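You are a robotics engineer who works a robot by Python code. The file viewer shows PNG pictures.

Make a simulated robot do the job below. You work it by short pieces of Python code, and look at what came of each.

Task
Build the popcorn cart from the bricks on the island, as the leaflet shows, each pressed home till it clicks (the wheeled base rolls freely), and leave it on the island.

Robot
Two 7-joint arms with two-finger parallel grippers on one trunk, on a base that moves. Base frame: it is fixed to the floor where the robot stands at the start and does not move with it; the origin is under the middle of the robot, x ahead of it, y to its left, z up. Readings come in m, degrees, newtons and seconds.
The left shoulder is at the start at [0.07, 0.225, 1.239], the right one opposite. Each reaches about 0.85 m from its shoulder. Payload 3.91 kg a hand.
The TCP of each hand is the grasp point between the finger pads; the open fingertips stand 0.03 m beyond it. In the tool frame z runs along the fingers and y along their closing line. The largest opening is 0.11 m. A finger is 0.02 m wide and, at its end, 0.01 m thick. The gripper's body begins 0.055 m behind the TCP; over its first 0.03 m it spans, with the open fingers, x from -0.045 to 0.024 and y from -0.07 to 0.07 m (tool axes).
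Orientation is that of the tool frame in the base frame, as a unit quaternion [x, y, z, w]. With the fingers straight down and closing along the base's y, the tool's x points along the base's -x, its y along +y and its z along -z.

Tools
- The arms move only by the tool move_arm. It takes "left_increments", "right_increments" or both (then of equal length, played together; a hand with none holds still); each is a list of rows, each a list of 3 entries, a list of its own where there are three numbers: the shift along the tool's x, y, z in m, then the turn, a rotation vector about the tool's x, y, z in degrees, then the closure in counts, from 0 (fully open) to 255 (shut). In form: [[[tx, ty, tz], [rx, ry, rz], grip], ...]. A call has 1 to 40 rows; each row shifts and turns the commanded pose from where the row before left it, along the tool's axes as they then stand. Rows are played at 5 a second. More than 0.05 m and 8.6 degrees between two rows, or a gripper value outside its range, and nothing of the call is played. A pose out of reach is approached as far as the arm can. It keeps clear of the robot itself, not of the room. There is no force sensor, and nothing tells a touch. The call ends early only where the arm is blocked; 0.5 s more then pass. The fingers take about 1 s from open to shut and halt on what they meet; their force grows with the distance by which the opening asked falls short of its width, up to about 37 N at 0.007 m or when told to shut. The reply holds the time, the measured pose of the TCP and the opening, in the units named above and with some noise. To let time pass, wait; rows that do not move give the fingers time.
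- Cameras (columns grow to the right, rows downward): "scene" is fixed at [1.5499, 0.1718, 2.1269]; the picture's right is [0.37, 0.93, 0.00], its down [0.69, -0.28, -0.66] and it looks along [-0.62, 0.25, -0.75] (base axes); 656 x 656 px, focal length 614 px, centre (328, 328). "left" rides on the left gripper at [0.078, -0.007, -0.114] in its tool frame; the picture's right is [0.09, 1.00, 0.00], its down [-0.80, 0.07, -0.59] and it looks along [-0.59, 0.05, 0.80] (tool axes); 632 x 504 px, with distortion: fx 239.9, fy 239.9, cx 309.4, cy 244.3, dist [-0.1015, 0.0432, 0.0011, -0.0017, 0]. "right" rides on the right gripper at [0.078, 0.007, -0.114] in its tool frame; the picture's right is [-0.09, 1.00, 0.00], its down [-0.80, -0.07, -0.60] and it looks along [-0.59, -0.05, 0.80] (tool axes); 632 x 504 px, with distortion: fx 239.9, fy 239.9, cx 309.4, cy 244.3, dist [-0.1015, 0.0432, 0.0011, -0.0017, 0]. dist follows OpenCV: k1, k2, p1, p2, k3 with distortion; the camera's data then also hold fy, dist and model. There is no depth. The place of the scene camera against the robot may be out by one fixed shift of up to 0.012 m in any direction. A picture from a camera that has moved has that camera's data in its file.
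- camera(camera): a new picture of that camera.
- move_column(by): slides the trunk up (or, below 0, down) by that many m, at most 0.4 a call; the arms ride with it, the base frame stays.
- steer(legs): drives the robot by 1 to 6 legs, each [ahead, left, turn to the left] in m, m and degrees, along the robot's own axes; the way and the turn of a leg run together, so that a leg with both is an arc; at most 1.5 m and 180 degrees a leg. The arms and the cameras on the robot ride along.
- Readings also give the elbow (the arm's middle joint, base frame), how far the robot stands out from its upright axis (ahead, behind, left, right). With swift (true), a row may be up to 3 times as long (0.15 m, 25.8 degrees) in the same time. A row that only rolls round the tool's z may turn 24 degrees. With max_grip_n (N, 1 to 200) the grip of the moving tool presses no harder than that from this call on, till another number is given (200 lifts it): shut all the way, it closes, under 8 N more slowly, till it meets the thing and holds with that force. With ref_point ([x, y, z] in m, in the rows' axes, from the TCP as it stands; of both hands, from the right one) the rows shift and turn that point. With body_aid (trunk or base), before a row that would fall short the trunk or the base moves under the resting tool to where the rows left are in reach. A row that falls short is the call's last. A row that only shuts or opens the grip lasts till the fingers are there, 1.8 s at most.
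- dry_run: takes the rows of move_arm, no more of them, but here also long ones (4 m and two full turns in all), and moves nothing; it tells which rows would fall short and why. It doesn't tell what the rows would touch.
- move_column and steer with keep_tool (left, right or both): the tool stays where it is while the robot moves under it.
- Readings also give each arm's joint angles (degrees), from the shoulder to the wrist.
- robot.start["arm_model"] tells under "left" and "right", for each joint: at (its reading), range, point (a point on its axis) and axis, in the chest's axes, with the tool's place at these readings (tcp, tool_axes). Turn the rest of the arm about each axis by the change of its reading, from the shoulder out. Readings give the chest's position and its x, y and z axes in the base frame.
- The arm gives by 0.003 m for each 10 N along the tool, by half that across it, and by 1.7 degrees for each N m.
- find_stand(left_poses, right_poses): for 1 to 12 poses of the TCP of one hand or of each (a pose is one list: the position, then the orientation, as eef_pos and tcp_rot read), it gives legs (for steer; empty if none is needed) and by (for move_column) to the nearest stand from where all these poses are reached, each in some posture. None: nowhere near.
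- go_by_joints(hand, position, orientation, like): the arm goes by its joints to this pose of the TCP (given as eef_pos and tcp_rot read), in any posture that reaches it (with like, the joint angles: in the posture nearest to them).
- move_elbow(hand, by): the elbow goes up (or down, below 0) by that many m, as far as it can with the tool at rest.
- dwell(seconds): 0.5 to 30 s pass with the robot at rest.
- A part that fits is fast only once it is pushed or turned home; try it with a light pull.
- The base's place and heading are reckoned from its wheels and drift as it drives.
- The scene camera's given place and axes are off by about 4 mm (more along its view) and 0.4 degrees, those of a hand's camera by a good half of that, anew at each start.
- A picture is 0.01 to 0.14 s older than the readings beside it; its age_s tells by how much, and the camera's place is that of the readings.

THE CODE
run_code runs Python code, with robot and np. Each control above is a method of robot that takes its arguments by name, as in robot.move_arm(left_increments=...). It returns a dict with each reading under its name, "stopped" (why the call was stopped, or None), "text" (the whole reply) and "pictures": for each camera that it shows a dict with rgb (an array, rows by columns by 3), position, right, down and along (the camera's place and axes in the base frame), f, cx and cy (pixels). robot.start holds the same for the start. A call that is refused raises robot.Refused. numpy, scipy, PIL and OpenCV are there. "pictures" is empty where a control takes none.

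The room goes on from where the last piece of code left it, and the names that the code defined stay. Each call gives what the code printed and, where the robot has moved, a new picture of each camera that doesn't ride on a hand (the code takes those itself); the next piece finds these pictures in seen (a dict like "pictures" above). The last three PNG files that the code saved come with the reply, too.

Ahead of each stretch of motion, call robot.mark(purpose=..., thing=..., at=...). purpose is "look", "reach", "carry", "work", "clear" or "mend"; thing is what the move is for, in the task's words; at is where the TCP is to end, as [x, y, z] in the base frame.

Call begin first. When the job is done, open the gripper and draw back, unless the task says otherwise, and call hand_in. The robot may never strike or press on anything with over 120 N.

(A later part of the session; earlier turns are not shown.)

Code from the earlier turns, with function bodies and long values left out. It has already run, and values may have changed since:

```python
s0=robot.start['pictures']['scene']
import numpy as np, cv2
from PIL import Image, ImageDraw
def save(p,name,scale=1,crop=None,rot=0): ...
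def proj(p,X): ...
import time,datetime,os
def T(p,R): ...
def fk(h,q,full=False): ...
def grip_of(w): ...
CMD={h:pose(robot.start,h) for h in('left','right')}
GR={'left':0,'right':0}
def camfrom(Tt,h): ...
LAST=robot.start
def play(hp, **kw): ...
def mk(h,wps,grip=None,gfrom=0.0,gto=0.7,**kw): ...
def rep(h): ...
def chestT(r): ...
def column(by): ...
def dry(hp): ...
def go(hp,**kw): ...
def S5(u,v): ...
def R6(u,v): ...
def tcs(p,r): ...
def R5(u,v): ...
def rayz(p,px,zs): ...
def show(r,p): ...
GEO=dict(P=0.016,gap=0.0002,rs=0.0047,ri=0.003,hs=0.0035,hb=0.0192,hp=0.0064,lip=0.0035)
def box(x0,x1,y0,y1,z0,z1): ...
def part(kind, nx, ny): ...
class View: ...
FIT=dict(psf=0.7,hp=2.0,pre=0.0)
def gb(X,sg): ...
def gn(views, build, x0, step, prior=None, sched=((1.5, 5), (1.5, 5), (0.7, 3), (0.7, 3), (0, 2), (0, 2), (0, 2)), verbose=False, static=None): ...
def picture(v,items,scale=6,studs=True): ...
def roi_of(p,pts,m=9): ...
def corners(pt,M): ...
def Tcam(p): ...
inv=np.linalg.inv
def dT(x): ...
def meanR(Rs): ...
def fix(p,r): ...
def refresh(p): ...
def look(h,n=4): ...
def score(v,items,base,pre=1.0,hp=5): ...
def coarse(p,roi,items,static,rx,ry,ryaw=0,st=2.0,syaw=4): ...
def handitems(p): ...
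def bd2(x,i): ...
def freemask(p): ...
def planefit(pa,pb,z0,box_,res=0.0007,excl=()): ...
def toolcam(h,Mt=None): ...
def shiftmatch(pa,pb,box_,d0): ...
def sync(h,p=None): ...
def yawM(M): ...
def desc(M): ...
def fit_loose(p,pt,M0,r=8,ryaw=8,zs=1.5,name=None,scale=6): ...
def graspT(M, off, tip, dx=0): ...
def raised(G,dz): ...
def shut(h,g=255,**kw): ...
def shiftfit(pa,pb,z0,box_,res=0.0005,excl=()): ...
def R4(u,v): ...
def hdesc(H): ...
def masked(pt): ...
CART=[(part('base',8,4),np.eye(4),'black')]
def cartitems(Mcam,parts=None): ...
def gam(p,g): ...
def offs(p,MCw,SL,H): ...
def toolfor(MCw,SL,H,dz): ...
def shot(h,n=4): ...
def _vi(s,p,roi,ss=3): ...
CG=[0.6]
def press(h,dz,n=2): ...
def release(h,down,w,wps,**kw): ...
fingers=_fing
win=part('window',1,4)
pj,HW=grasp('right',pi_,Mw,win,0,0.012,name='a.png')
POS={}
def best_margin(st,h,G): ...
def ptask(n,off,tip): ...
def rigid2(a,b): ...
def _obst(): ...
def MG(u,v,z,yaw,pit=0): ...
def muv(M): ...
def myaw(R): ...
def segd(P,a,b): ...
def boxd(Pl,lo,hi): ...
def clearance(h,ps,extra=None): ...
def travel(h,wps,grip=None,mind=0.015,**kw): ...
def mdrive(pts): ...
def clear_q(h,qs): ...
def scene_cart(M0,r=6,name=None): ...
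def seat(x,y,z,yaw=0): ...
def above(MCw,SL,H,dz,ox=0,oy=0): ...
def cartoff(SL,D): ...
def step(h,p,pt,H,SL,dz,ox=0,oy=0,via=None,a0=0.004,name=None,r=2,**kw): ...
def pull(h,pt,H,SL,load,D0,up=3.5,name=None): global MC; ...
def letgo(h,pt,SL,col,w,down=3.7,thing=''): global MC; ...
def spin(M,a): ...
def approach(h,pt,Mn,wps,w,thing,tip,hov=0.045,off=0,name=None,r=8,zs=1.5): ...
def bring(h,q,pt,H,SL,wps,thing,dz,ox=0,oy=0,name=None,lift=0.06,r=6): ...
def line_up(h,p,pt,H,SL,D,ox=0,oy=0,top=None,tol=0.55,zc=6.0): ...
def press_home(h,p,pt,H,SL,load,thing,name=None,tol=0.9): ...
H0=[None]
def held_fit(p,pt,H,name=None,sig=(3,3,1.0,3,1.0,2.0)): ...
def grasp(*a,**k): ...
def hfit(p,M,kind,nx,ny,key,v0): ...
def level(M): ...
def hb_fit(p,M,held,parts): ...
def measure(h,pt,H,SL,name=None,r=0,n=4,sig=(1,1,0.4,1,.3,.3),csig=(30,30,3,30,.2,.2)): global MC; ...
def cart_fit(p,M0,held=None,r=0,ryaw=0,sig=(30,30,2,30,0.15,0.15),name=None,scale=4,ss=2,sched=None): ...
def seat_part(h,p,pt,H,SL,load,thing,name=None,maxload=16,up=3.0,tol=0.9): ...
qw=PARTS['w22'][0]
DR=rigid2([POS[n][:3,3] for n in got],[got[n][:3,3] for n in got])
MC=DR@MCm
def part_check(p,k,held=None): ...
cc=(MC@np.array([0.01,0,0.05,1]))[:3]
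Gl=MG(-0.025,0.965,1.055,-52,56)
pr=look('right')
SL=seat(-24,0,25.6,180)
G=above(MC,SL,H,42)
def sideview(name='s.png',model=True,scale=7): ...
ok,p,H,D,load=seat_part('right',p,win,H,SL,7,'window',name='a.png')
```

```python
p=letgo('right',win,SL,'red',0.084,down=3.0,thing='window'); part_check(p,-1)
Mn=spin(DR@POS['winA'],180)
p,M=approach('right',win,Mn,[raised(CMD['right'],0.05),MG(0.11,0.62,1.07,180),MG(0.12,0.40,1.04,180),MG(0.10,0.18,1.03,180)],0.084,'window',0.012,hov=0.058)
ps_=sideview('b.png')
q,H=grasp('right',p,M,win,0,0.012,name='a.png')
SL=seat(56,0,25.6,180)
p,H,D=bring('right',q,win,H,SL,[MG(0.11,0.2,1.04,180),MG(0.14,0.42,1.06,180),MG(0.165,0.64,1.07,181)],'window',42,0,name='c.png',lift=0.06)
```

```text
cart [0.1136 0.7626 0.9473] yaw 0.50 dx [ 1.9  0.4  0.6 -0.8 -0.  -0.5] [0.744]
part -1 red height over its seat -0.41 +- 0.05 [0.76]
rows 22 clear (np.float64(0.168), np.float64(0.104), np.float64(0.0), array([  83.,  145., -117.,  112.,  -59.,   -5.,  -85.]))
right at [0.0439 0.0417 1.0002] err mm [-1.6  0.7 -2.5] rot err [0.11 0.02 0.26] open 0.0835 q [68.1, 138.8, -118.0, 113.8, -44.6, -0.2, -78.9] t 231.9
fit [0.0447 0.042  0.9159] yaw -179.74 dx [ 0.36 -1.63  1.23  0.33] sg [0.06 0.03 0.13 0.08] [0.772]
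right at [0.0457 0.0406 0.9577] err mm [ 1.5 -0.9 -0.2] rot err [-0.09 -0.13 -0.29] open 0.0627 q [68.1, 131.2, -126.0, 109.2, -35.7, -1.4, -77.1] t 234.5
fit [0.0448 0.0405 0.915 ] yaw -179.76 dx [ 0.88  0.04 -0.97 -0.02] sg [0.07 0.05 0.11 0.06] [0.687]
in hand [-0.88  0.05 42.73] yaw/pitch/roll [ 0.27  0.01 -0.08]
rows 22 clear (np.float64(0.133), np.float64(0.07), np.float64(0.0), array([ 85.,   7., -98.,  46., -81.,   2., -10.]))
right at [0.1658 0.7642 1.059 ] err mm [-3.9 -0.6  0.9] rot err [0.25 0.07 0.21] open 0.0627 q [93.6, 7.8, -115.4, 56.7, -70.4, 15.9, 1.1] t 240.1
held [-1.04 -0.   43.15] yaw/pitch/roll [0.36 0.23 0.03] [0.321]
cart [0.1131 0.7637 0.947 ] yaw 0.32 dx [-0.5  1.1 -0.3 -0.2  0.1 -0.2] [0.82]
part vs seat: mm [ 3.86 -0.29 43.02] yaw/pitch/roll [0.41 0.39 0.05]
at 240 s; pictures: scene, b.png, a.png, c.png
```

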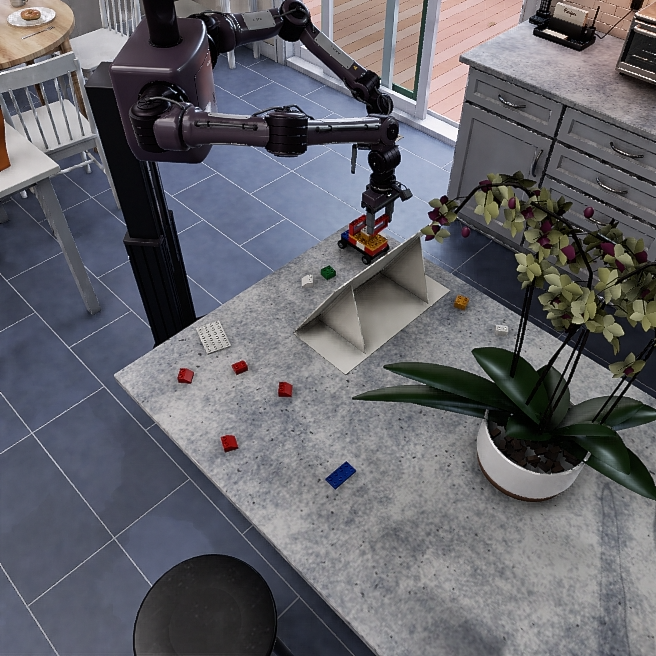

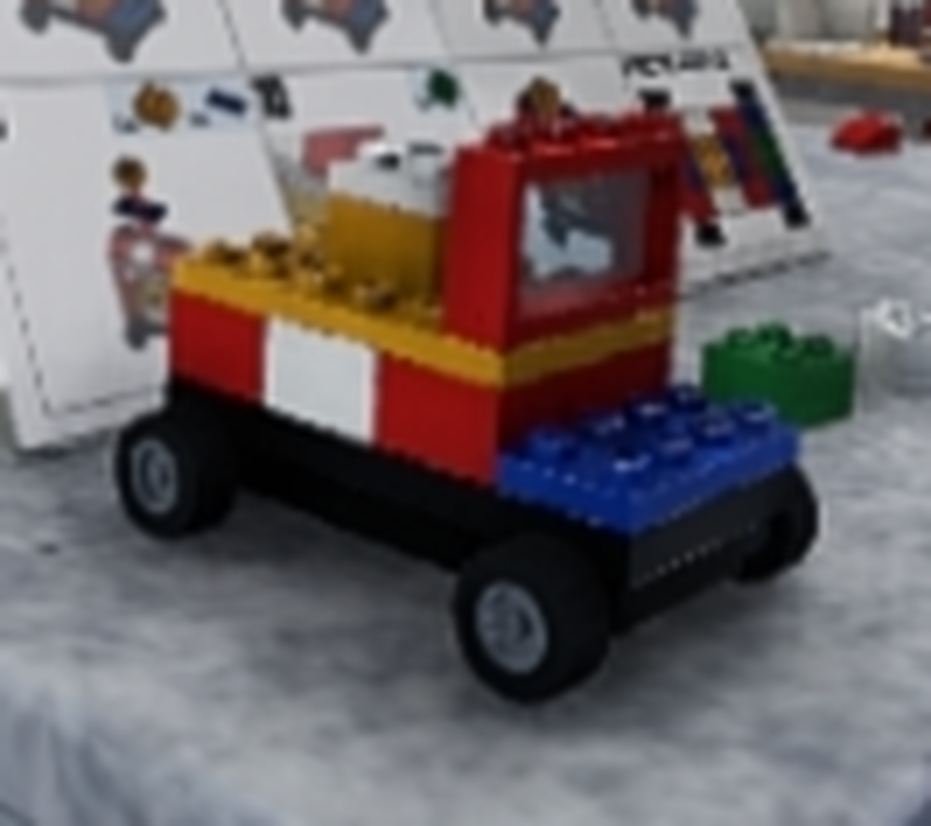

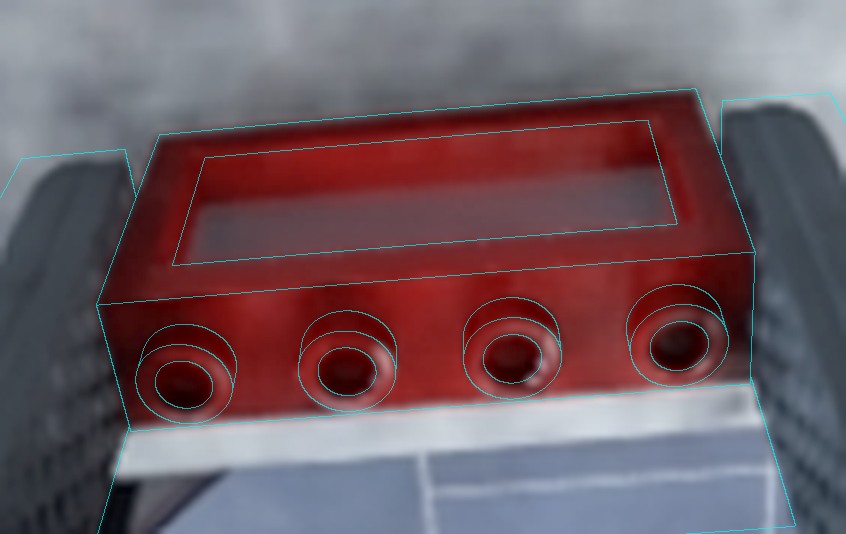

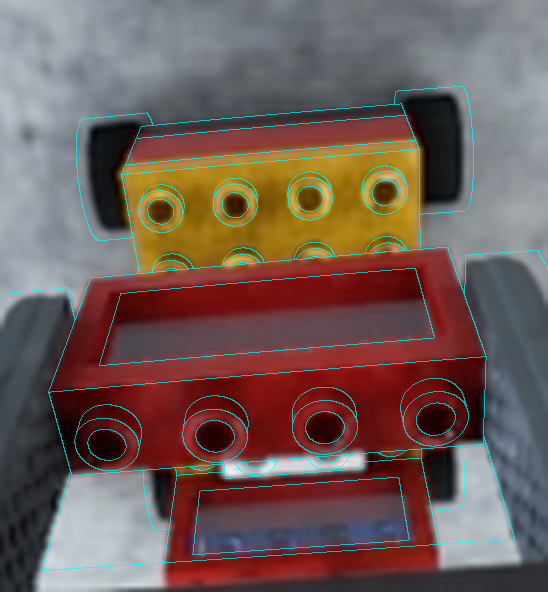

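```python
Rl=MG(0,0,0,-50,50)[:3,:3]; EDGE=np.array([0.010,0,0.030])
def restT(MCw,dz): return T((MCw@np.array([-0.024,0.008,0.0685+dz*1e-3,1]))[:3]-Rl@EDGE,Rl)
pl=look('left'); sync('left',pl); G=restT(MC,12)
robot.mark(purpose='reach',thing='cart, to steady it',at=restT(MC,0)[:3,3].tolist())
def handpts(G,w=0.07):
    P=[[x,y,z] for x in(-0.045,-0.01,0.024) for y in np.linspace(-0.07,0.07,7) for z in(-0.055,-0.1,-0.14,-0.2)]+[[0,s*(w/2+0.01),z] for s in(-1,1) for z in(-0.03,0,0.03)]+[[0.09,0,-0.11],[0.06,0,-0.12]]
    return np.array(P)@G[:3,:3].T+G[:3,3]
def armpts(h):
    C=chestT(LAST); J=fk(h,LAST[h+'_joint angles'],True)[1]@C[:3,:3].T+C[:3,3]; return np.vstack([np.linspace(J[i],J[i+1],6) for i in(3,4,5)])
hp={'left':mk('left',[raised(G,0.008),G],grip=grip_of(0.004),blend=0.01,vend=0.008)}
print(clearance('left',hp['left'][0],extra=np.vstack([handpts(CMD['right']),handpts(raised(CMD['right'],-0.045))])),clearance('left',hp['left'][0],extra=armpts('right')))
go(hp)
pl=look('left'); CG[0]=0.9; MCl=cart_fit(pl,level(MC),r=4,name='a.png',scale=4)
print('edge in cart frame',(inv(MCl)@pl['tool']@np.r_[EDGE,1])[:3]*1e3)
```

```text
(np.float64(0.071), np.float64(0.0), np.float64(0.0), array([  86.,   29., -117.,   80.,  -17.,   30.,   64.])) (np.float64(0.145), np.float64(0.104), np.float64(0.0), array([  86.,   29., -117.,   80.,  -17.,   30.,   64.]))
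left at [0.0797 0.7846 1.0537] err mm [ 1.2  1.  -0.7] rot err [-0.16 -0.14  0.33] open 0.0037 q [85.7, 29.9, -116.2, 80.5, -18.0, 29.1, 63.3] t 242.3
cart [0.1105 0.7641 0.9467] yaw 0.68 dx [-2.6  0.4 -0.4  0.4 -0.   0.1] [0.537]
edge in cart frame [-20.1854   7.9674  80.1173]
at 242 s; pictures: scene, a.png
```

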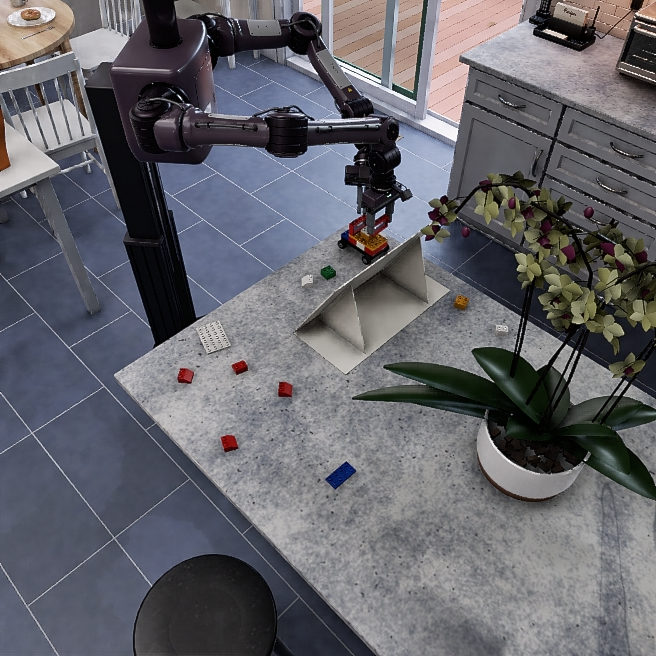

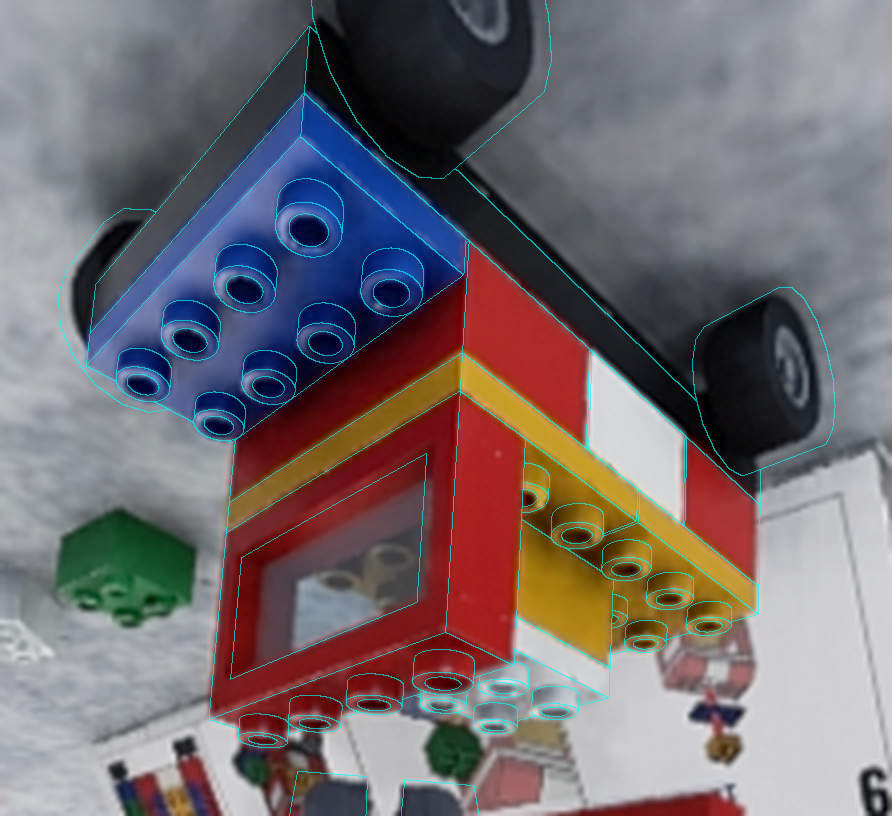

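```python
rep('right')
sc=shot('scene',6); a=Image.fromarray(sc['rgb']).crop((325,120,435,270)).resize((660,900),Image.LANCZOS)
b=Image.fromarray(s0['rgb']).crop((195,140,285,250)).resize((736,900),Image.LANCZOS)
im=np.hstack([a,b]); Image.fromarray((255*(im/255)**0.6).astype(np.uint8)).save('a.png')
pr=look('right'); im=pr['rgb']; Image.fromarray((255*(im/255)**0.7).astype(np.uint8)).resize((1011,806)).save('b.png')
def boxpts(lo,hi,s=0.008):
    g=[np.linspace(a,b,max(2,int((b-a)/s)+1)) for a,b in zip(lo,hi)]; return np.stack(np.meshgrid(*g),-1).reshape(-1,3)
def handcloud(G,w,full=True):
    P=[boxpts((-0.026,-0.07,-0.135),(0.026,0.07,-0.055)),boxpts((-0.045,-0.07 if full else -0.025,-0.10),(0,0.07 if full else 0.025,-0.055)),boxpts((-0.04,-0.04,-0.2),(0.04,0.04,-0.12)),boxpts((0.03,-0.025,-0.145),(0.1,0.025,-0.1))]
    P+=[boxpts((-0.011,w/2,-0.055),(0.011,w/2+0.02,0.03)),boxpts((-0.011,-w/2-0.02,-0.055),(0.011,-w/2,0.03))]
    return np.vstack(P)@G[:3,:3].T+G[:3,3]
from scipy.spatial import cKDTree
def handgap(Gl,wl,Gr,wr,full=True): return round(cKDTree(handcloud(Gl,wl,full)).query(handcloud(Gr,wr,full))[0].min(),3)
for full in(True,False): print([handgap(Gl_,0.004,Gr_,0.063,full) for Gl_ in(pl['tool'],restT(MCl,0)) for Gr_ in(pr['tool'],above(MC,SL,H,0))])
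```

```text
right at [0.1662 0.764  1.0586] err mm [-3.4 -0.6  0.5] rot err [0.   0.13 0.1 ] open 0.0627 q [93.8, 7.8, -115.4, 56.7, -70.6, 16.0, 1.2] t 242.3
[np.float64(0.003), np.float64(0.01), np.float64(0.006), np.float64(0.008)]
[np.float64(0.028), np.float64(0.025), np.float64(0.034), np.float64(0.034)]
at 242 s; pictures: a.png, b.png
```

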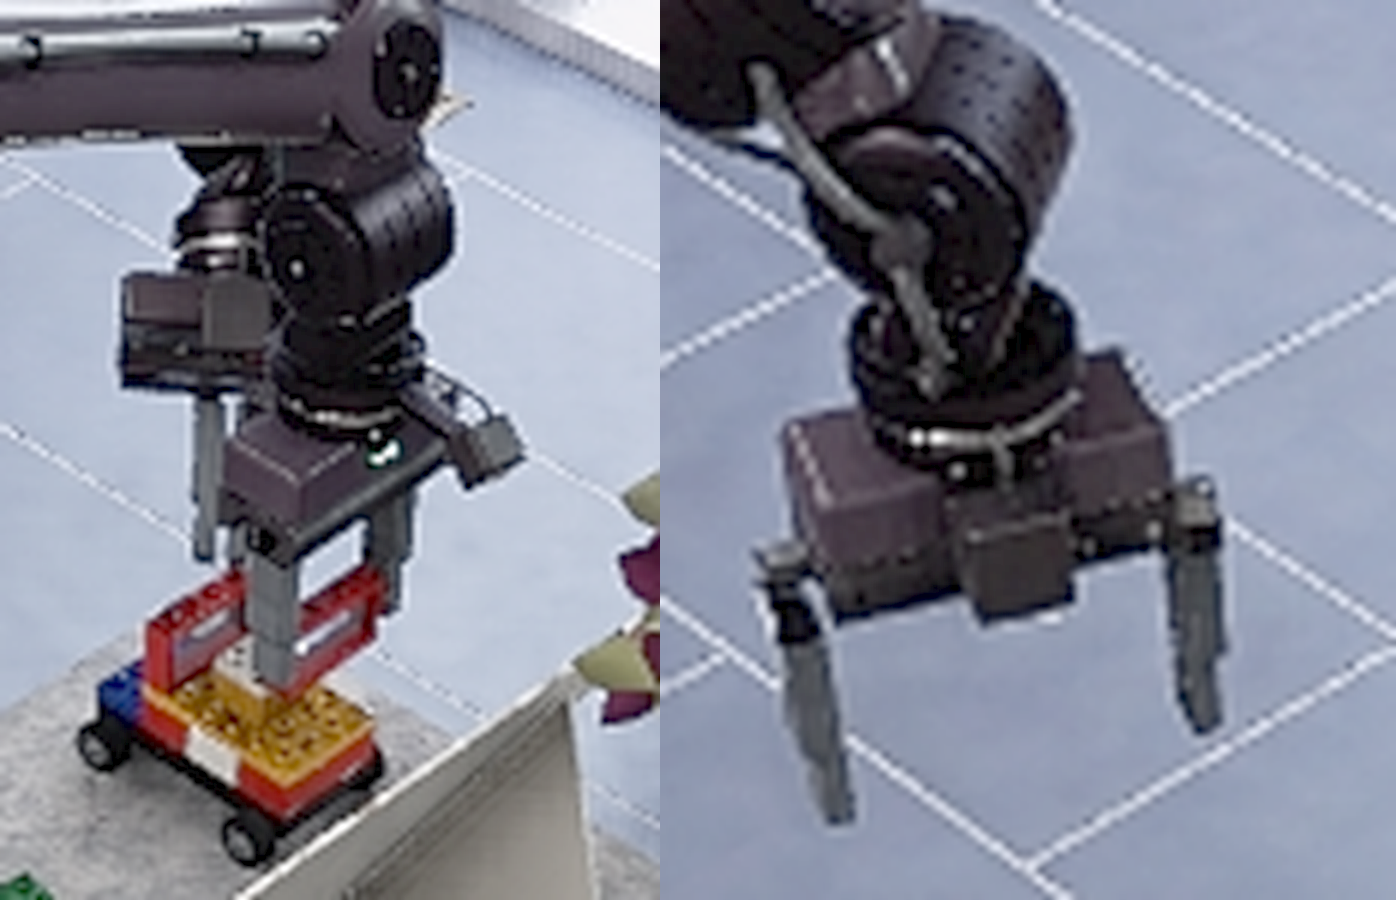

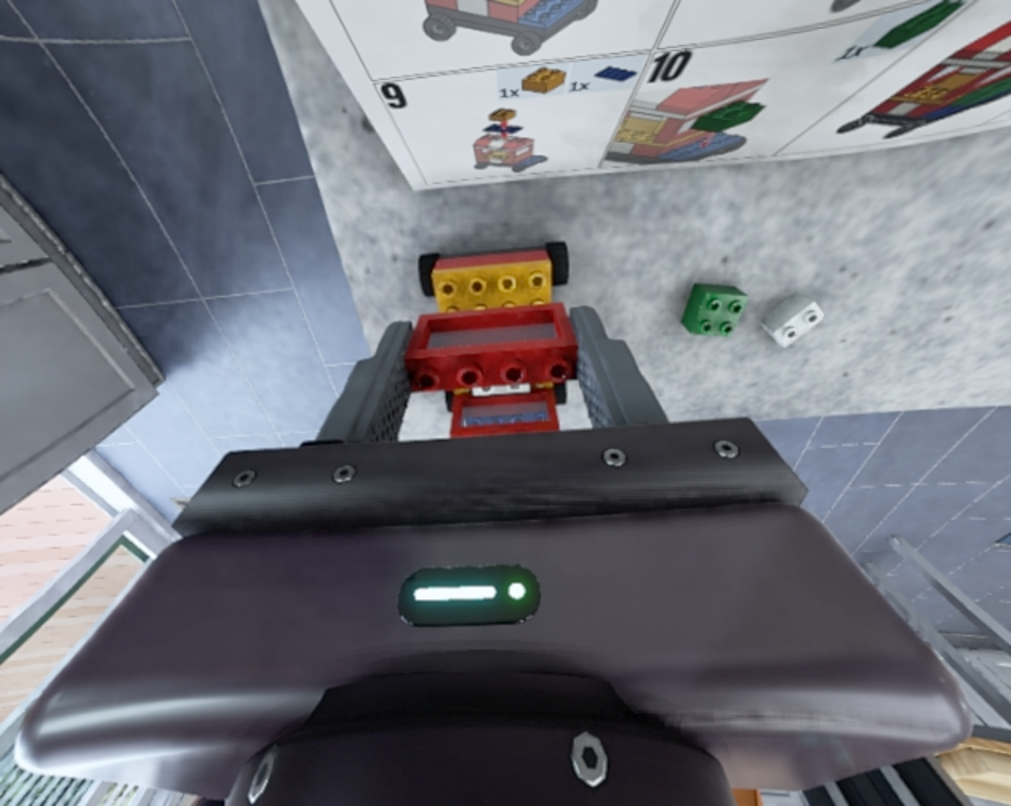

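```python
sync('left',pl); robot.mark(purpose='work',thing='cart, to steady it',at=restT(MCl,-1.8)[:3,3].tolist())
play({'left':mk('left',[restT(MCl,5),restT(MCl,-1.8)],blend=0.003,a0=0.004,vend=0.002)}); rep('left')
pl=look('left'); MCl=cart_fit(pl,level(MCl),r=2); print('edge in cart frame',(inv(MCl)@pl['tool']@np.r_[EDGE,1])[:3]*1e3)
p,H,D=measure('right',win,H,SL,r=2)
robot.mark(purpose='carry',thing='window',at=above(MC,SL,H,0)[:3,3].tolist())
p,H,D=step('right',p,win,H,SL,7,0,0,via=[(30,0,0)],a0=0.007)
p,H,D=line_up('right',p,win,H,SL,D,tol=0.6)
pl=look('left'); save(pl,'a.png',5,(230,110,470,260),180)
```

```text
left at [0.0763 0.7849 1.0412] err mm [0.3 0.5 0.9] rot err [ 0.18 -0.01 -0.05] open 0.0037 q [84.5, 29.7, -116.6, 79.7, -17.5, 29.0, 62.0] t 243.4
cart [0.1114 0.7635 0.9463] yaw 0.75 dx [ 0.9 -0.6 -0.4  0.1 -0.2  0.2] [0.52]
edge in cart frame [-24.5667   8.9334  67.9208]
held [-1.06 -0.02 43.09] yaw/pitch/roll [0.35 0.14 0.03] [0.318]
cart [0.1131 0.7634 0.9466] yaw 0.47 dx [ 0.  -0.3 -0.4  0.2  0.  -0.2] [0.808]
part vs seat: mm [ 3.62  0.03 43.15] yaw/pitch/roll [0.14 0.26 0.09]
held [-1.07 -0.06 42.62] yaw/pitch/roll [ 0.24 -0.08 -0.06] [0.439]
cart [0.1128 0.7625 0.9486] yaw 0.43 dx [-0.3 -0.9  1.9 -0.   0.1 -0.1] [0.767]
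part vs seat: mm [-0.31  0.01  5.53] yaw/pitch/roll [ 0.04  0.05 -0.01]
   move error [ 0.31 -0.01 -1.47] dq [-4.3 -1.8 -1.7 -4.9  3.1 -0.5 -1.8]
at 245 s; pictures: scene, a.png
```

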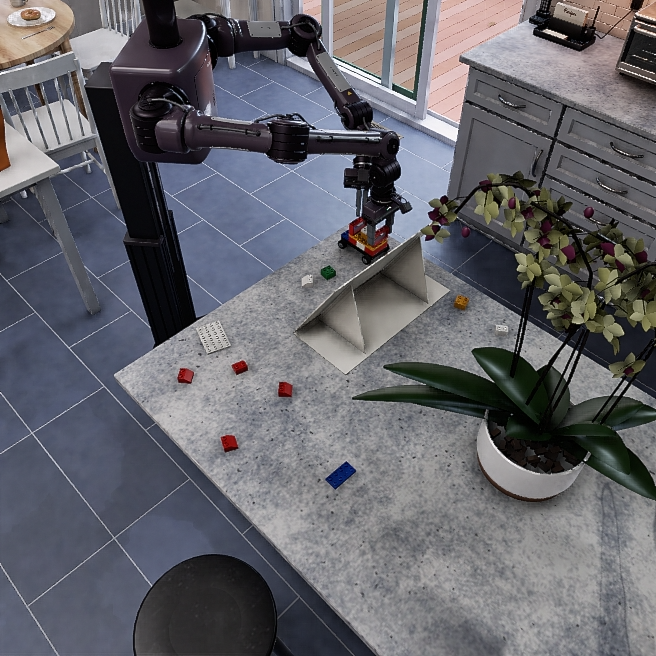

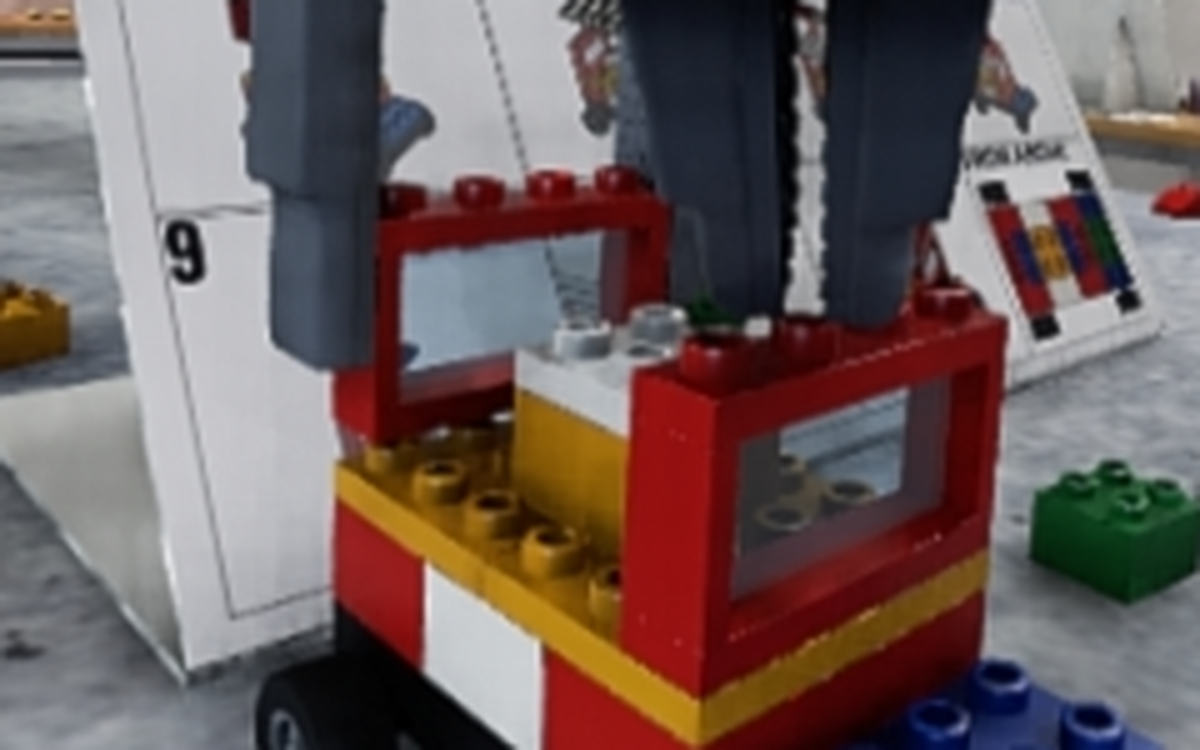

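```python
PS=dict(sig=(1,1,2,1,1,1),csig=(30,30,3,30,.25,.6))
ok,p,H,D,load=seat_part('right',p,win,H,SL,9,'window',name='b.png',up=2.5)
pl=look('left'); save(pl,'a.png',5,(230,110,470,260),180)
PS=dict(sig=(1,1,2,1,1,1),csig=(30,30,3,30,.25,.25))
```

```text
held [-0.18  0.25 42.47] yaw/pitch/roll [0.52 1.07 0.41] [0.384]
cart [0.1138 0.7631 0.9483] yaw 0.48 dx [ 1.   0.6 -0.3  0.1  0.   0. ] [0.807]
part vs seat: mm [-1.25  0.21  2.99] yaw/pitch/roll [0.21 1.43 0.45]
   move error [ 1.25 -0.21  2.49] dq [-0.4 -0.4 -0.2 -0.7  0.2  0.1 -0.2]
Traceback (most recent call last):
  File "code84", line 3, in <module>
    ok,p,H,D,load=seat_part('right',p,win,H,SL,9,'window',name='b.png',up=2.5)
                  ~~~~~~~~~^^^^^^^^^^^^^^^^^^^^^^^^^^^^^^^^^^^^^^^^^^^^^^^^^^^
  File "code71", line 3, in seat_part
    p,H,D,drop=press_home(h,p,pt,H,SL,load,thing,name=name,tol=tol)
               ~~~~~~~~~~^^^^^^^^^^^^^^^^^^^^^^^^^^^^^^^^^^^^^^^^^^
  File "code61", line 14, in press_home
    assert np.abs(D[:2,3]).max()<tol*1e-3,'off'
           ^^^^^^^^^^^^^^^^^^^^^^^^^^^^^^
AssertionError: off
at 246 s; pictures: scene
```

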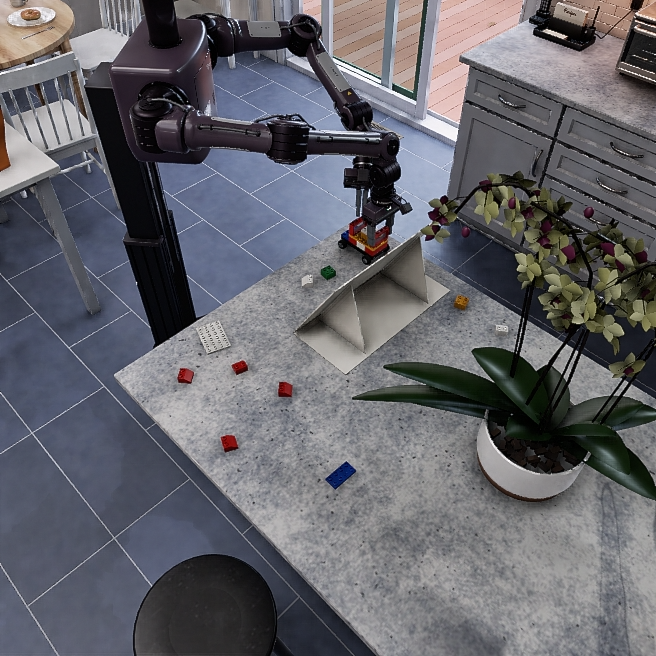

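```python
def side_offset(pl,pt,SL,z0,other=None,name=None):
    global MCl
    Ci=inv(Tcam(pl)); St=handitems(pl)
    if other is not None: St=St+[(fingers(LAST['right_opening']),Ci@other,0)]
    bd=lambda x,i=0:cartitems(Ci@level(MCl)@dT(x[:6]),CART+[(pt,T(x[6:9]*1e-3,np.eye(3))@SL@dT([0,0,0,x[9],0,x[10]]),'')])
    FIT['gam']=0.9; roi=np.array(roi_of(pl,np.concatenate([corners(a,MCl@M) for a,M,_ in CART+[(pt,SL,'')]]))); roi[3]=min(roi[3],275); v=View(pl,roi,ss=2)
    x,sg,info=gn([v],bd,[0]*8+[z0,0,0],[.2,.2,.4,.2,.4,.3,.3,.3,.3,.5,.5],prior=([0]*8+[z0,0,0],[30,30,30,30,1,1,3,1,3,1,1]),static=lambda i:St,sched=((0.7,3),)*3+((0,2),)*3); FIT['gam']=1.4
    print('side view: cart',np.round(x[:6],2),'part',np.round(x[6:],2),'+-',np.round(sg[6:],2),info)
    if name: Image.fromarray(picture(v,St+bd(x),4)[::-1,::-1]).save(name)
    return x
pl=look('left'); x=side_offset(pl,win,SL,3.0,other=MCl@inv(MC)@p['tool'],name='a.png'); save(pl,'b.png',10,(380,140,440,210),180)
```

```text
side view: cart [ 0.25  0.13  0.16 -0.06 -0.28  0.21] part [-0.02  0.22  4.49 -1.8  -0.15] +- [0.24 0.15 0.1  0.3  0.33] [0.518]
at 246 s; pictures: a.png, b.png
```

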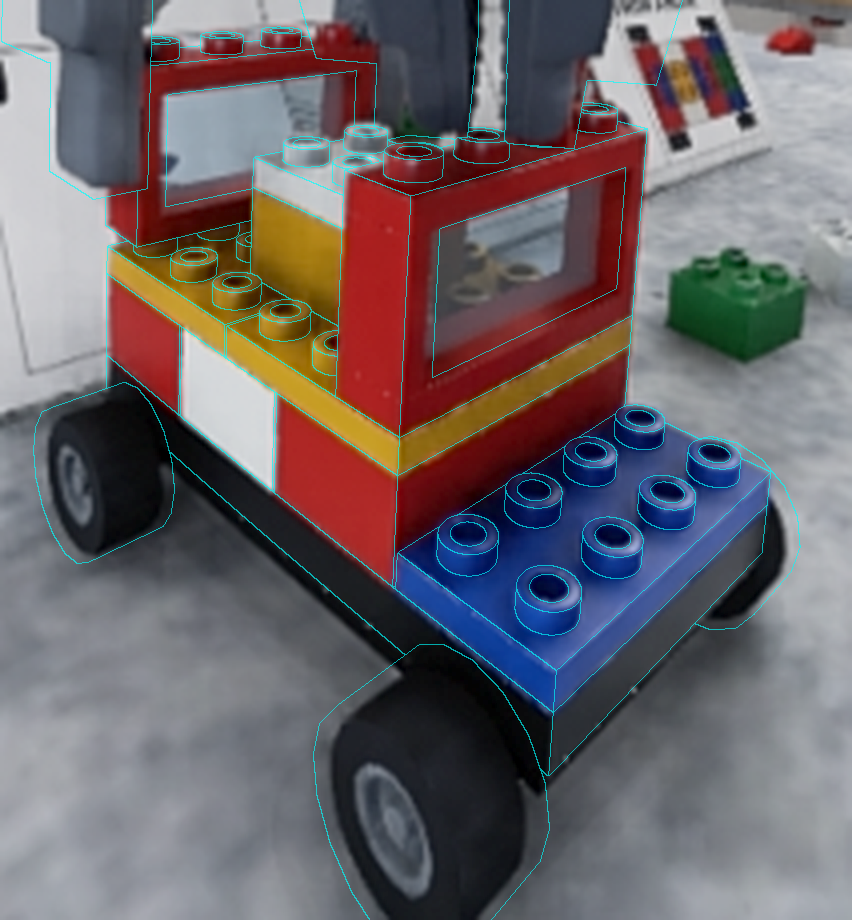

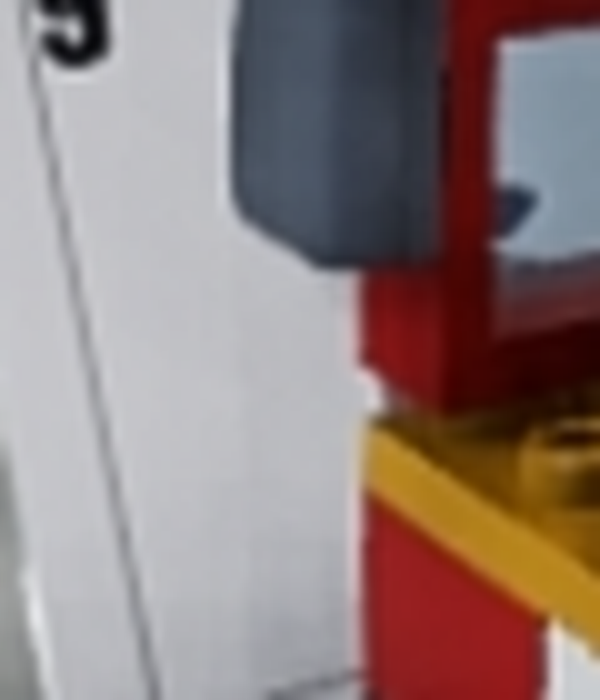

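```python
robot.mark(purpose='work',thing='window',at=above(MC,SL,H,0)[:3,3].tolist())
load=9; press('right',0.0095,n=4)
pl=look('left'); x=side_offset(pl,win,SL,2.0,other=MCl@inv(MC)@above(MC,SL,H,2))
if x[8]>2:
    press('right',0.004,n=2); load+=4; pl=look('left'); x=side_offset(pl,win,SL,2.0,other=MCl@inv(MC)@above(MC,SL,H,2))
p,H,D=measure('right',win,H,SL,r=2,**PS)
save(pl,'a.png',5,(230,60,470,260),180)
```

```text
right at [0.1707 0.7638 1.0192] err mm [ 0.6  1.4 11.3] rot err [-0.14 -0.33  0.01] open 0.0627 q [88.7, 4.4, -117.8, 48.8, -67.5, 16.5, -1.5] t 246.6
side view: cart [ 0.34  0.49 -0.56  0.01 -0.29  0.21] part [ 0.69  0.57  4.56 -1.83  1.15] +- [0.26 0.16 0.1  0.26 0.31] [0.507]
right at [0.1707 0.7637 1.0199] err mm [ 0.6  1.3 16. ] rot err [-0.02 -0.31 -0.1 ] open 0.0627 q [88.6, 4.3, -117.9, 48.5, -67.5, 16.6, -1.6] t 247.2
side view: cart [-0.22  0.46 -0.44 -0.03 -0.36  0.32] part [ 0.76  0.29  4.53 -2.23  0.85] +- [0.24 0.15 0.1  0.28 0.32] [0.511]
held [-0.08  0.28 42.1 ] yaw/pitch/roll [0.49 0.96 0.39] [0.376]
cart [0.1135 0.7631 0.9494] yaw 0.45 dx [-0.3 -0.   1.1 -0.  -0.   0.2] [0.795]
part vs seat: mm [-1.21  0.18  3.03] yaw/pitch/roll [0.11 1.52 0.49]
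at 248 s; pictures: scene, a.png
```

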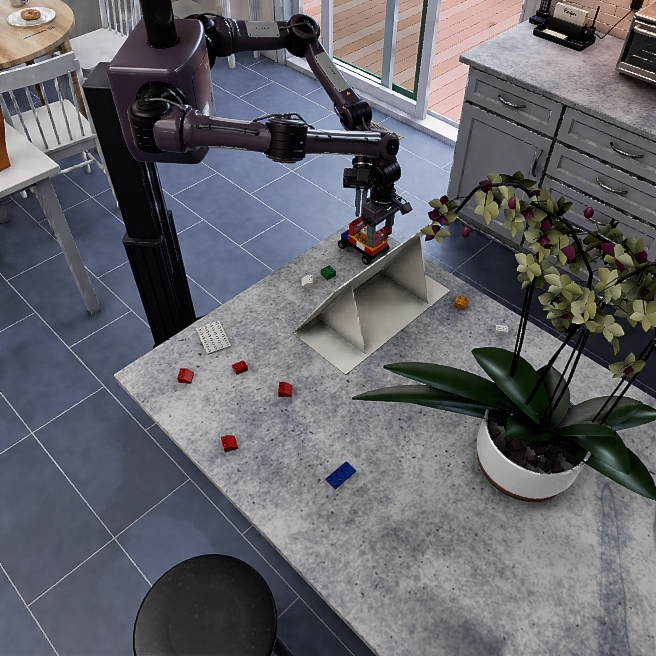

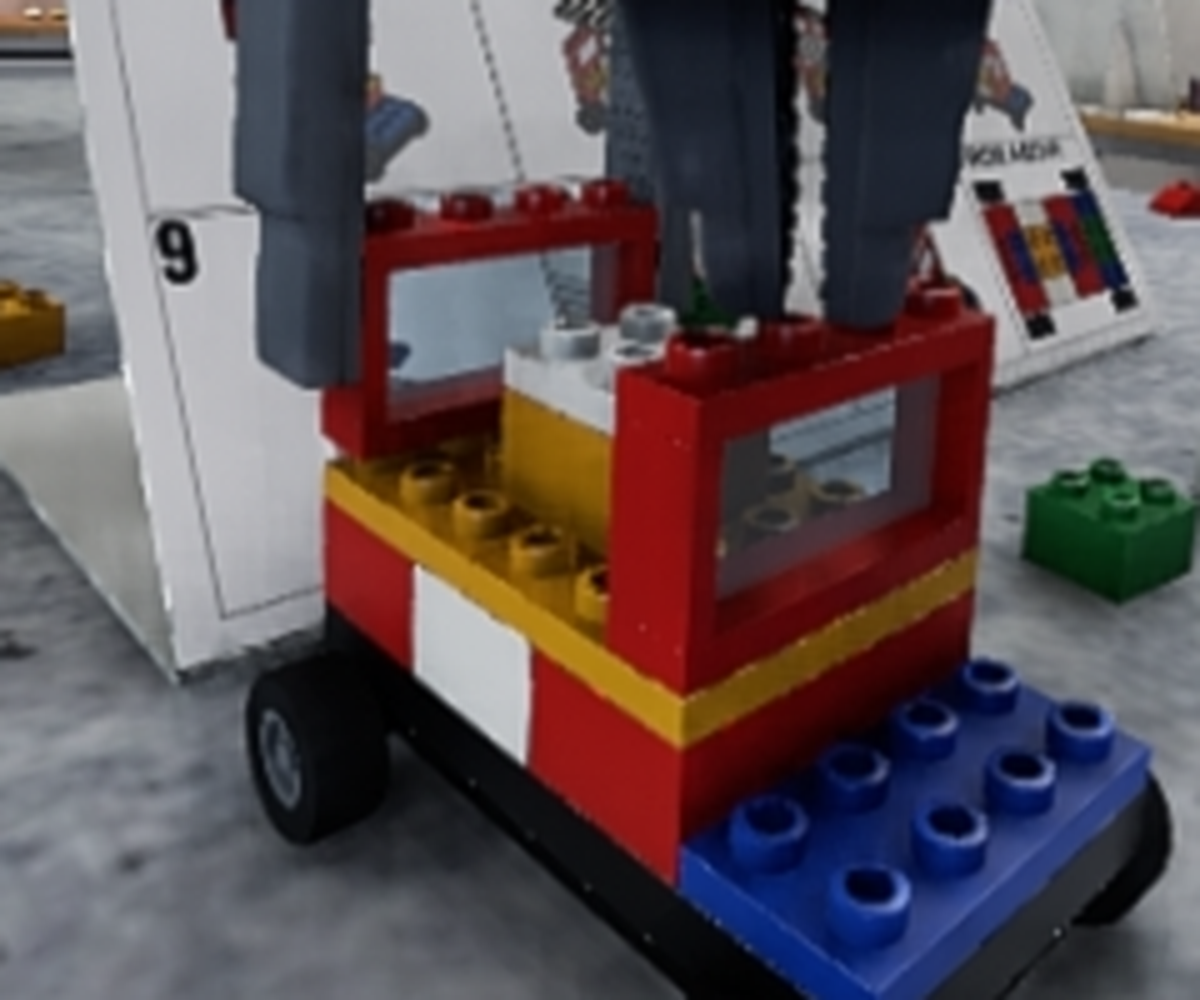

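```python
robot.mark(purpose='work',thing='window',at=above(MC,SL,H,0)[:3,3].tolist())
def nudge(h,dx=0,dy=0,dz=0,n=2,pre=None):
    d=MC[:3,:3]@np.array([dx,dy,dz])*1e-3; P=CMD[h].copy(); ps=[]
    if pre:
        ps+=[raised(P,pre*1e-3*(i+1)/3) for i in range(3)]; P=ps[-1]
    ps+=[T(P[:3,3]+d*(i+1)/n,P[:3,:3]) for i in range(n)]; play({h:(ps,[GR[h]]*len(ps))})
nudge('right',dx=-0.95,dy=-0.1,n=1,pre=17.5)
p,H,D=measure('right',win,H,SL,r=2,**PS); print(cartoff(SL,D))
pl=look('left'); x=side_offset(pl,win,SL,5.5,other=MCl@inv(MC)@p['tool'])
```

```text
held [-0.52  0.07 42.28] yaw/pitch/roll [0.34 0.39 0.13] [0.404]
cart [0.1133 0.7632 0.9486] yaw 0.61 dx [-0.2  0.1 -0.8  0.2  0.1 -0.1] [0.823]
part vs seat: mm [ 0.83 -0.32  5.32] yaw/pitch/roll [0.1  0.6  0.16]
[-0.8324  0.3193  5.3166]
side view: cart [-0.26  1.14 -0.5   0.04 -0.29  0.27] part [ 0.67  0.2   6.85 -1.73  1.1 ] +- [0.23 0.15 0.1  0.27 0.3 ] [0.522]
at 249 s; pictures: scene
```

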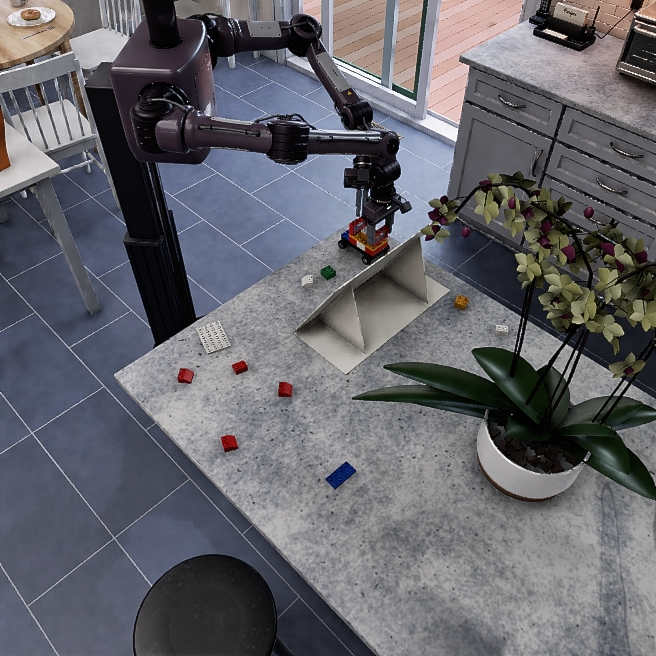

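```python
pl=look('left',10); pr=look('right',10)
def winm():
    w=part('window',1,4); w['solids'][4]['mask']=True; return w
G0=dict(GEO); Ci=inv(Tcam(pl)); St=handitems(pl)+[(masked(win),Ci@MCl@T([0,0,.006],np.eye(3))@SL,0)]
def bd(x,i):
    GEO.update(wpost=x[6]*1e-3,wtop=x[7]*1e-3,wbot=x[8]*1e-3,hs=x[9]*1e-3,gap=x[10]*1e-3,hbase=x[11]*1e-3)
    parts=[(part(a['kind'],round(a['a']*2/0.016),round(a['b']*2/0.016)),m,c) for a,m,c in CART]
    return cartitems(Ci@level(MCl)@dT(x[:6]),parts)
FIT['gam']=0.9; roi=np.array(roi_of(pl,np.concatenate([corners(a,MCl@M) for a,M,_ in CART]))); v=View(pl,roi,ss=2)
x,sg,info=gn([v],bd,[-.26,1.1,-.5,0,-.3,.3,7.5,7,7.5,4,.6,10],[.2,.2,.4,.2,.4,.3,.3,.3,.3,.2,.2,.3],static=lambda i:St,sched=((0.7,3),)*3+((0,2),)*4); FIT['gam']=1.4
print(np.round(x,2),np.round(sg,2),info)
Image.fromarray(picture(v,St+bd(x,0),4)[::-1,::-1]).save('a.png'); GEO.update(G0); xg=x
```

```text
[-0.24  1.3  -0.71 -0.11 -0.14  0.11  4.52  6.16  6.47  4.16  0.85 13.14] [0.04 0.04 0.04 0.03 0.05 0.04 0.15 0.15 0.17 0.03 0.04 0.07] [0.612]
at 249 s; pictures: a.png
```

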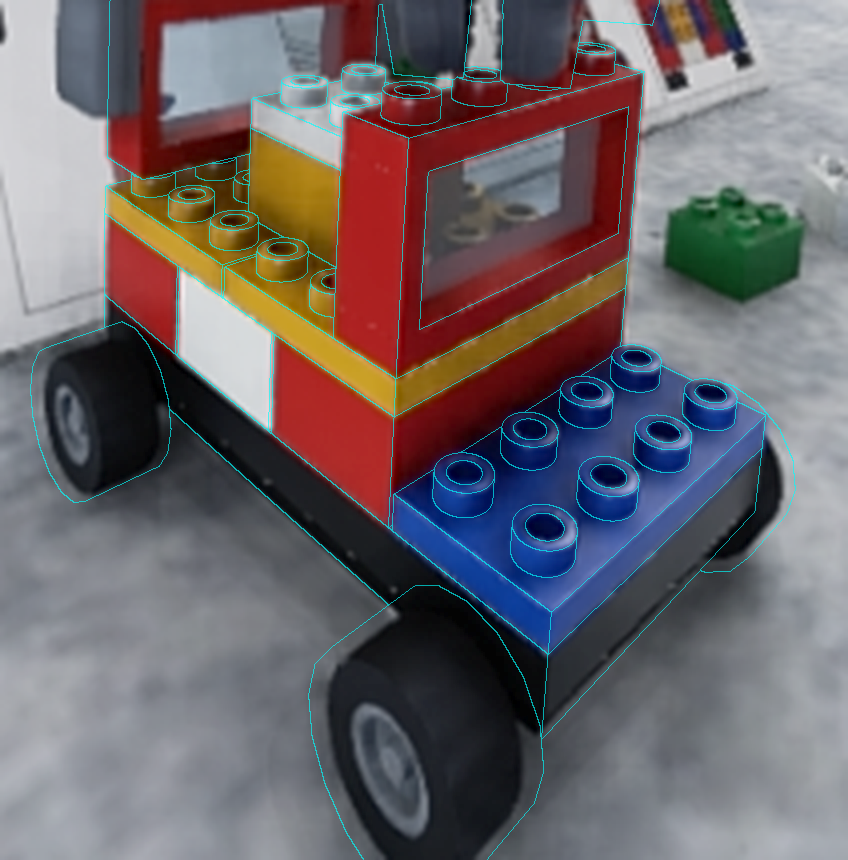

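```python
GEO.update(wpost=0.0046,wtop=0.0063,wbot=0.0064,hs=0.0042,hbase=0.0105)
def rebuild():
    global win
    for i,(a,m,c) in enumerate(CART): CART[i]=(winm() if a['kind']=='window' else part(a['kind'],round(a['a']*2/0.016),round(a['b']*2/0.016)),m,c)
    win=winm()
rebuild()
def both(pl,pr,pt,SL,x0,name=None):
    global MCl
    Cl,Cr=inv(Tcam(pl)),inv(Tcam(pr)); Ms=[Cl@level(MCl),Cr@level(MC)]
    St=[handitems(pl)+[(fingers(pr['open']),Cl@MCl@inv(MC)@pr['tool'],0)],handitems(pr)]
    def bd(x,i): return cartitems(Ms[i]@dT(x[6*i:6*i+6]),CART+[(pt,T(x[12:15]*1e-3,np.eye(3))@SL@dT([0,0,0,x[15],x[16],x[17]]),'')])
    FIT['gam']=1.0; vs=[]
    for p_,M in((pl,MCl),(pr,MC)):
        roi=np.array(roi_of(p_,np.concatenate([corners(a,M@m) for a,m,_ in CART+[(pt,raised(SL,x0[2]*1e-3),'')]]))); roi[3]=min(roi[3],275); vs.append(View(p_,roi,ss=2))
    x,sg,info=gn(vs,bd,[0]*12+list(x0)+[0,0,0],[.2,.2,.4,.2,.4,.3]*2+[.2,.2,.3,.4,.5,.5],prior=([0]*12+list(x0)+[0,0,0],[30,30,30,30,.5,.5,30,30,30,30,.25,.25,5,5,5,1,.5,.5]),static=lambda i:St[i],sched=((0.7,3),)*3+((0,2),)*3); FIT['gam']=1.4
    print('both cameras: part',np.round(x[12:],2),'+-',np.round(sg[12:15],2),info); MCl=level(MCl)@dT(x[:6])
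    if name:
        a=picture(vs[0],St[0]+bd(x,0),3)[::-1,::-1]; b=picture(vs[1],St[1]+bd(x,1),5); hh=max(a.shape[0],b.shape[0])
        Image.fromarray(np.hstack([np.pad(k,((0,hh-k.shape[0]),(0,0),(0,0))) for k in(a,b)])).save(name)
    return x[12:]
MCl=level(MCl)@dT(xg[:6]); t0=time.time()
x=both(pl,pr,win,SL,[0,0,6],name='a.png'); print(time.time()-t0)
H=held_fit(pr,win,H,sig=(1,1,1,1,.5,.5)); MC=cart_fit(pr,level(MC),(win,H)); D=offs(pr,MC,SL,H)
```

```text
both cameras: part [-0.74  0.31  6.35 -0.1   0.04 -0.18] +- [0.07 0.09 0.07] [0.599, 0.762]
26.830256462097168
held [-1.41 -0.08 43.44] yaw/pitch/roll [ 0.29 -0.08 -0.03] [0.403]
cart [0.113  0.7631 0.9478] yaw 0.66 dx [-0.4 -0.  -0.8  0.   0.  -0. ] [0.822]
part vs seat: mm [ 1.36 -0.45  5.05] yaw/pitch/roll [ 0.    0.19 -0.03]
at 249 s; pictures: a.png
```

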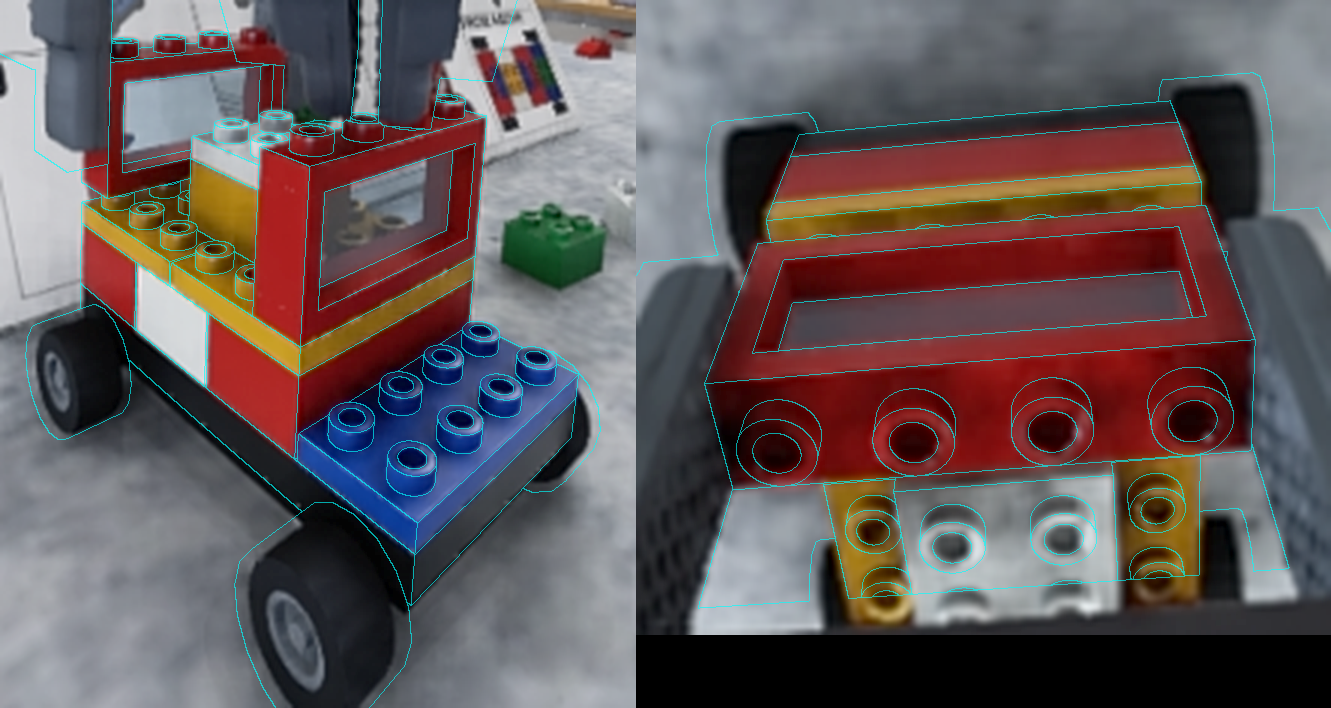

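```python
nudge('right',dx=0.7,dy=-0.3,dz=-1.2,n=1)
pl=look('left',6); p=look('right',6); MC=cart_fit(p,level(MC),(win,H)); x=both(pl,p,win,SL,[0,0,5.2])
if np.abs(x[:2]).max()<0.65:
    nudge('right',dz=-(x[2]-1.0),n=3)
    pl=look('left',6); p=look('right',6); MC=cart_fit(p,level(MC),(win,H)); x=both(pl,p,win,SL,[0,0,3.8])
```

```text
cart [0.1142 0.7634 0.9474] yaw 0.52 dx [ 1.3  0.2 -0.4 -0.1  0.   0. ] [0.819]
both cameras: part [-0.15 -0.01  4.83  0.01 -0.13 -0.  ] +- [0.07 0.09 0.08] [0.602, 0.774]
cart [0.1143 0.7634 0.9483] yaw 0.24 dx [ 0.1  0.   0.9 -0.3  0.1  0. ] [0.808]
both cameras: part [-0.18 -0.09  2.9   0.17 -0.02 -0.11] +- [0.07 0.09 0.08] [0.608, 0.767]
at 250 s; pictures: scene
```

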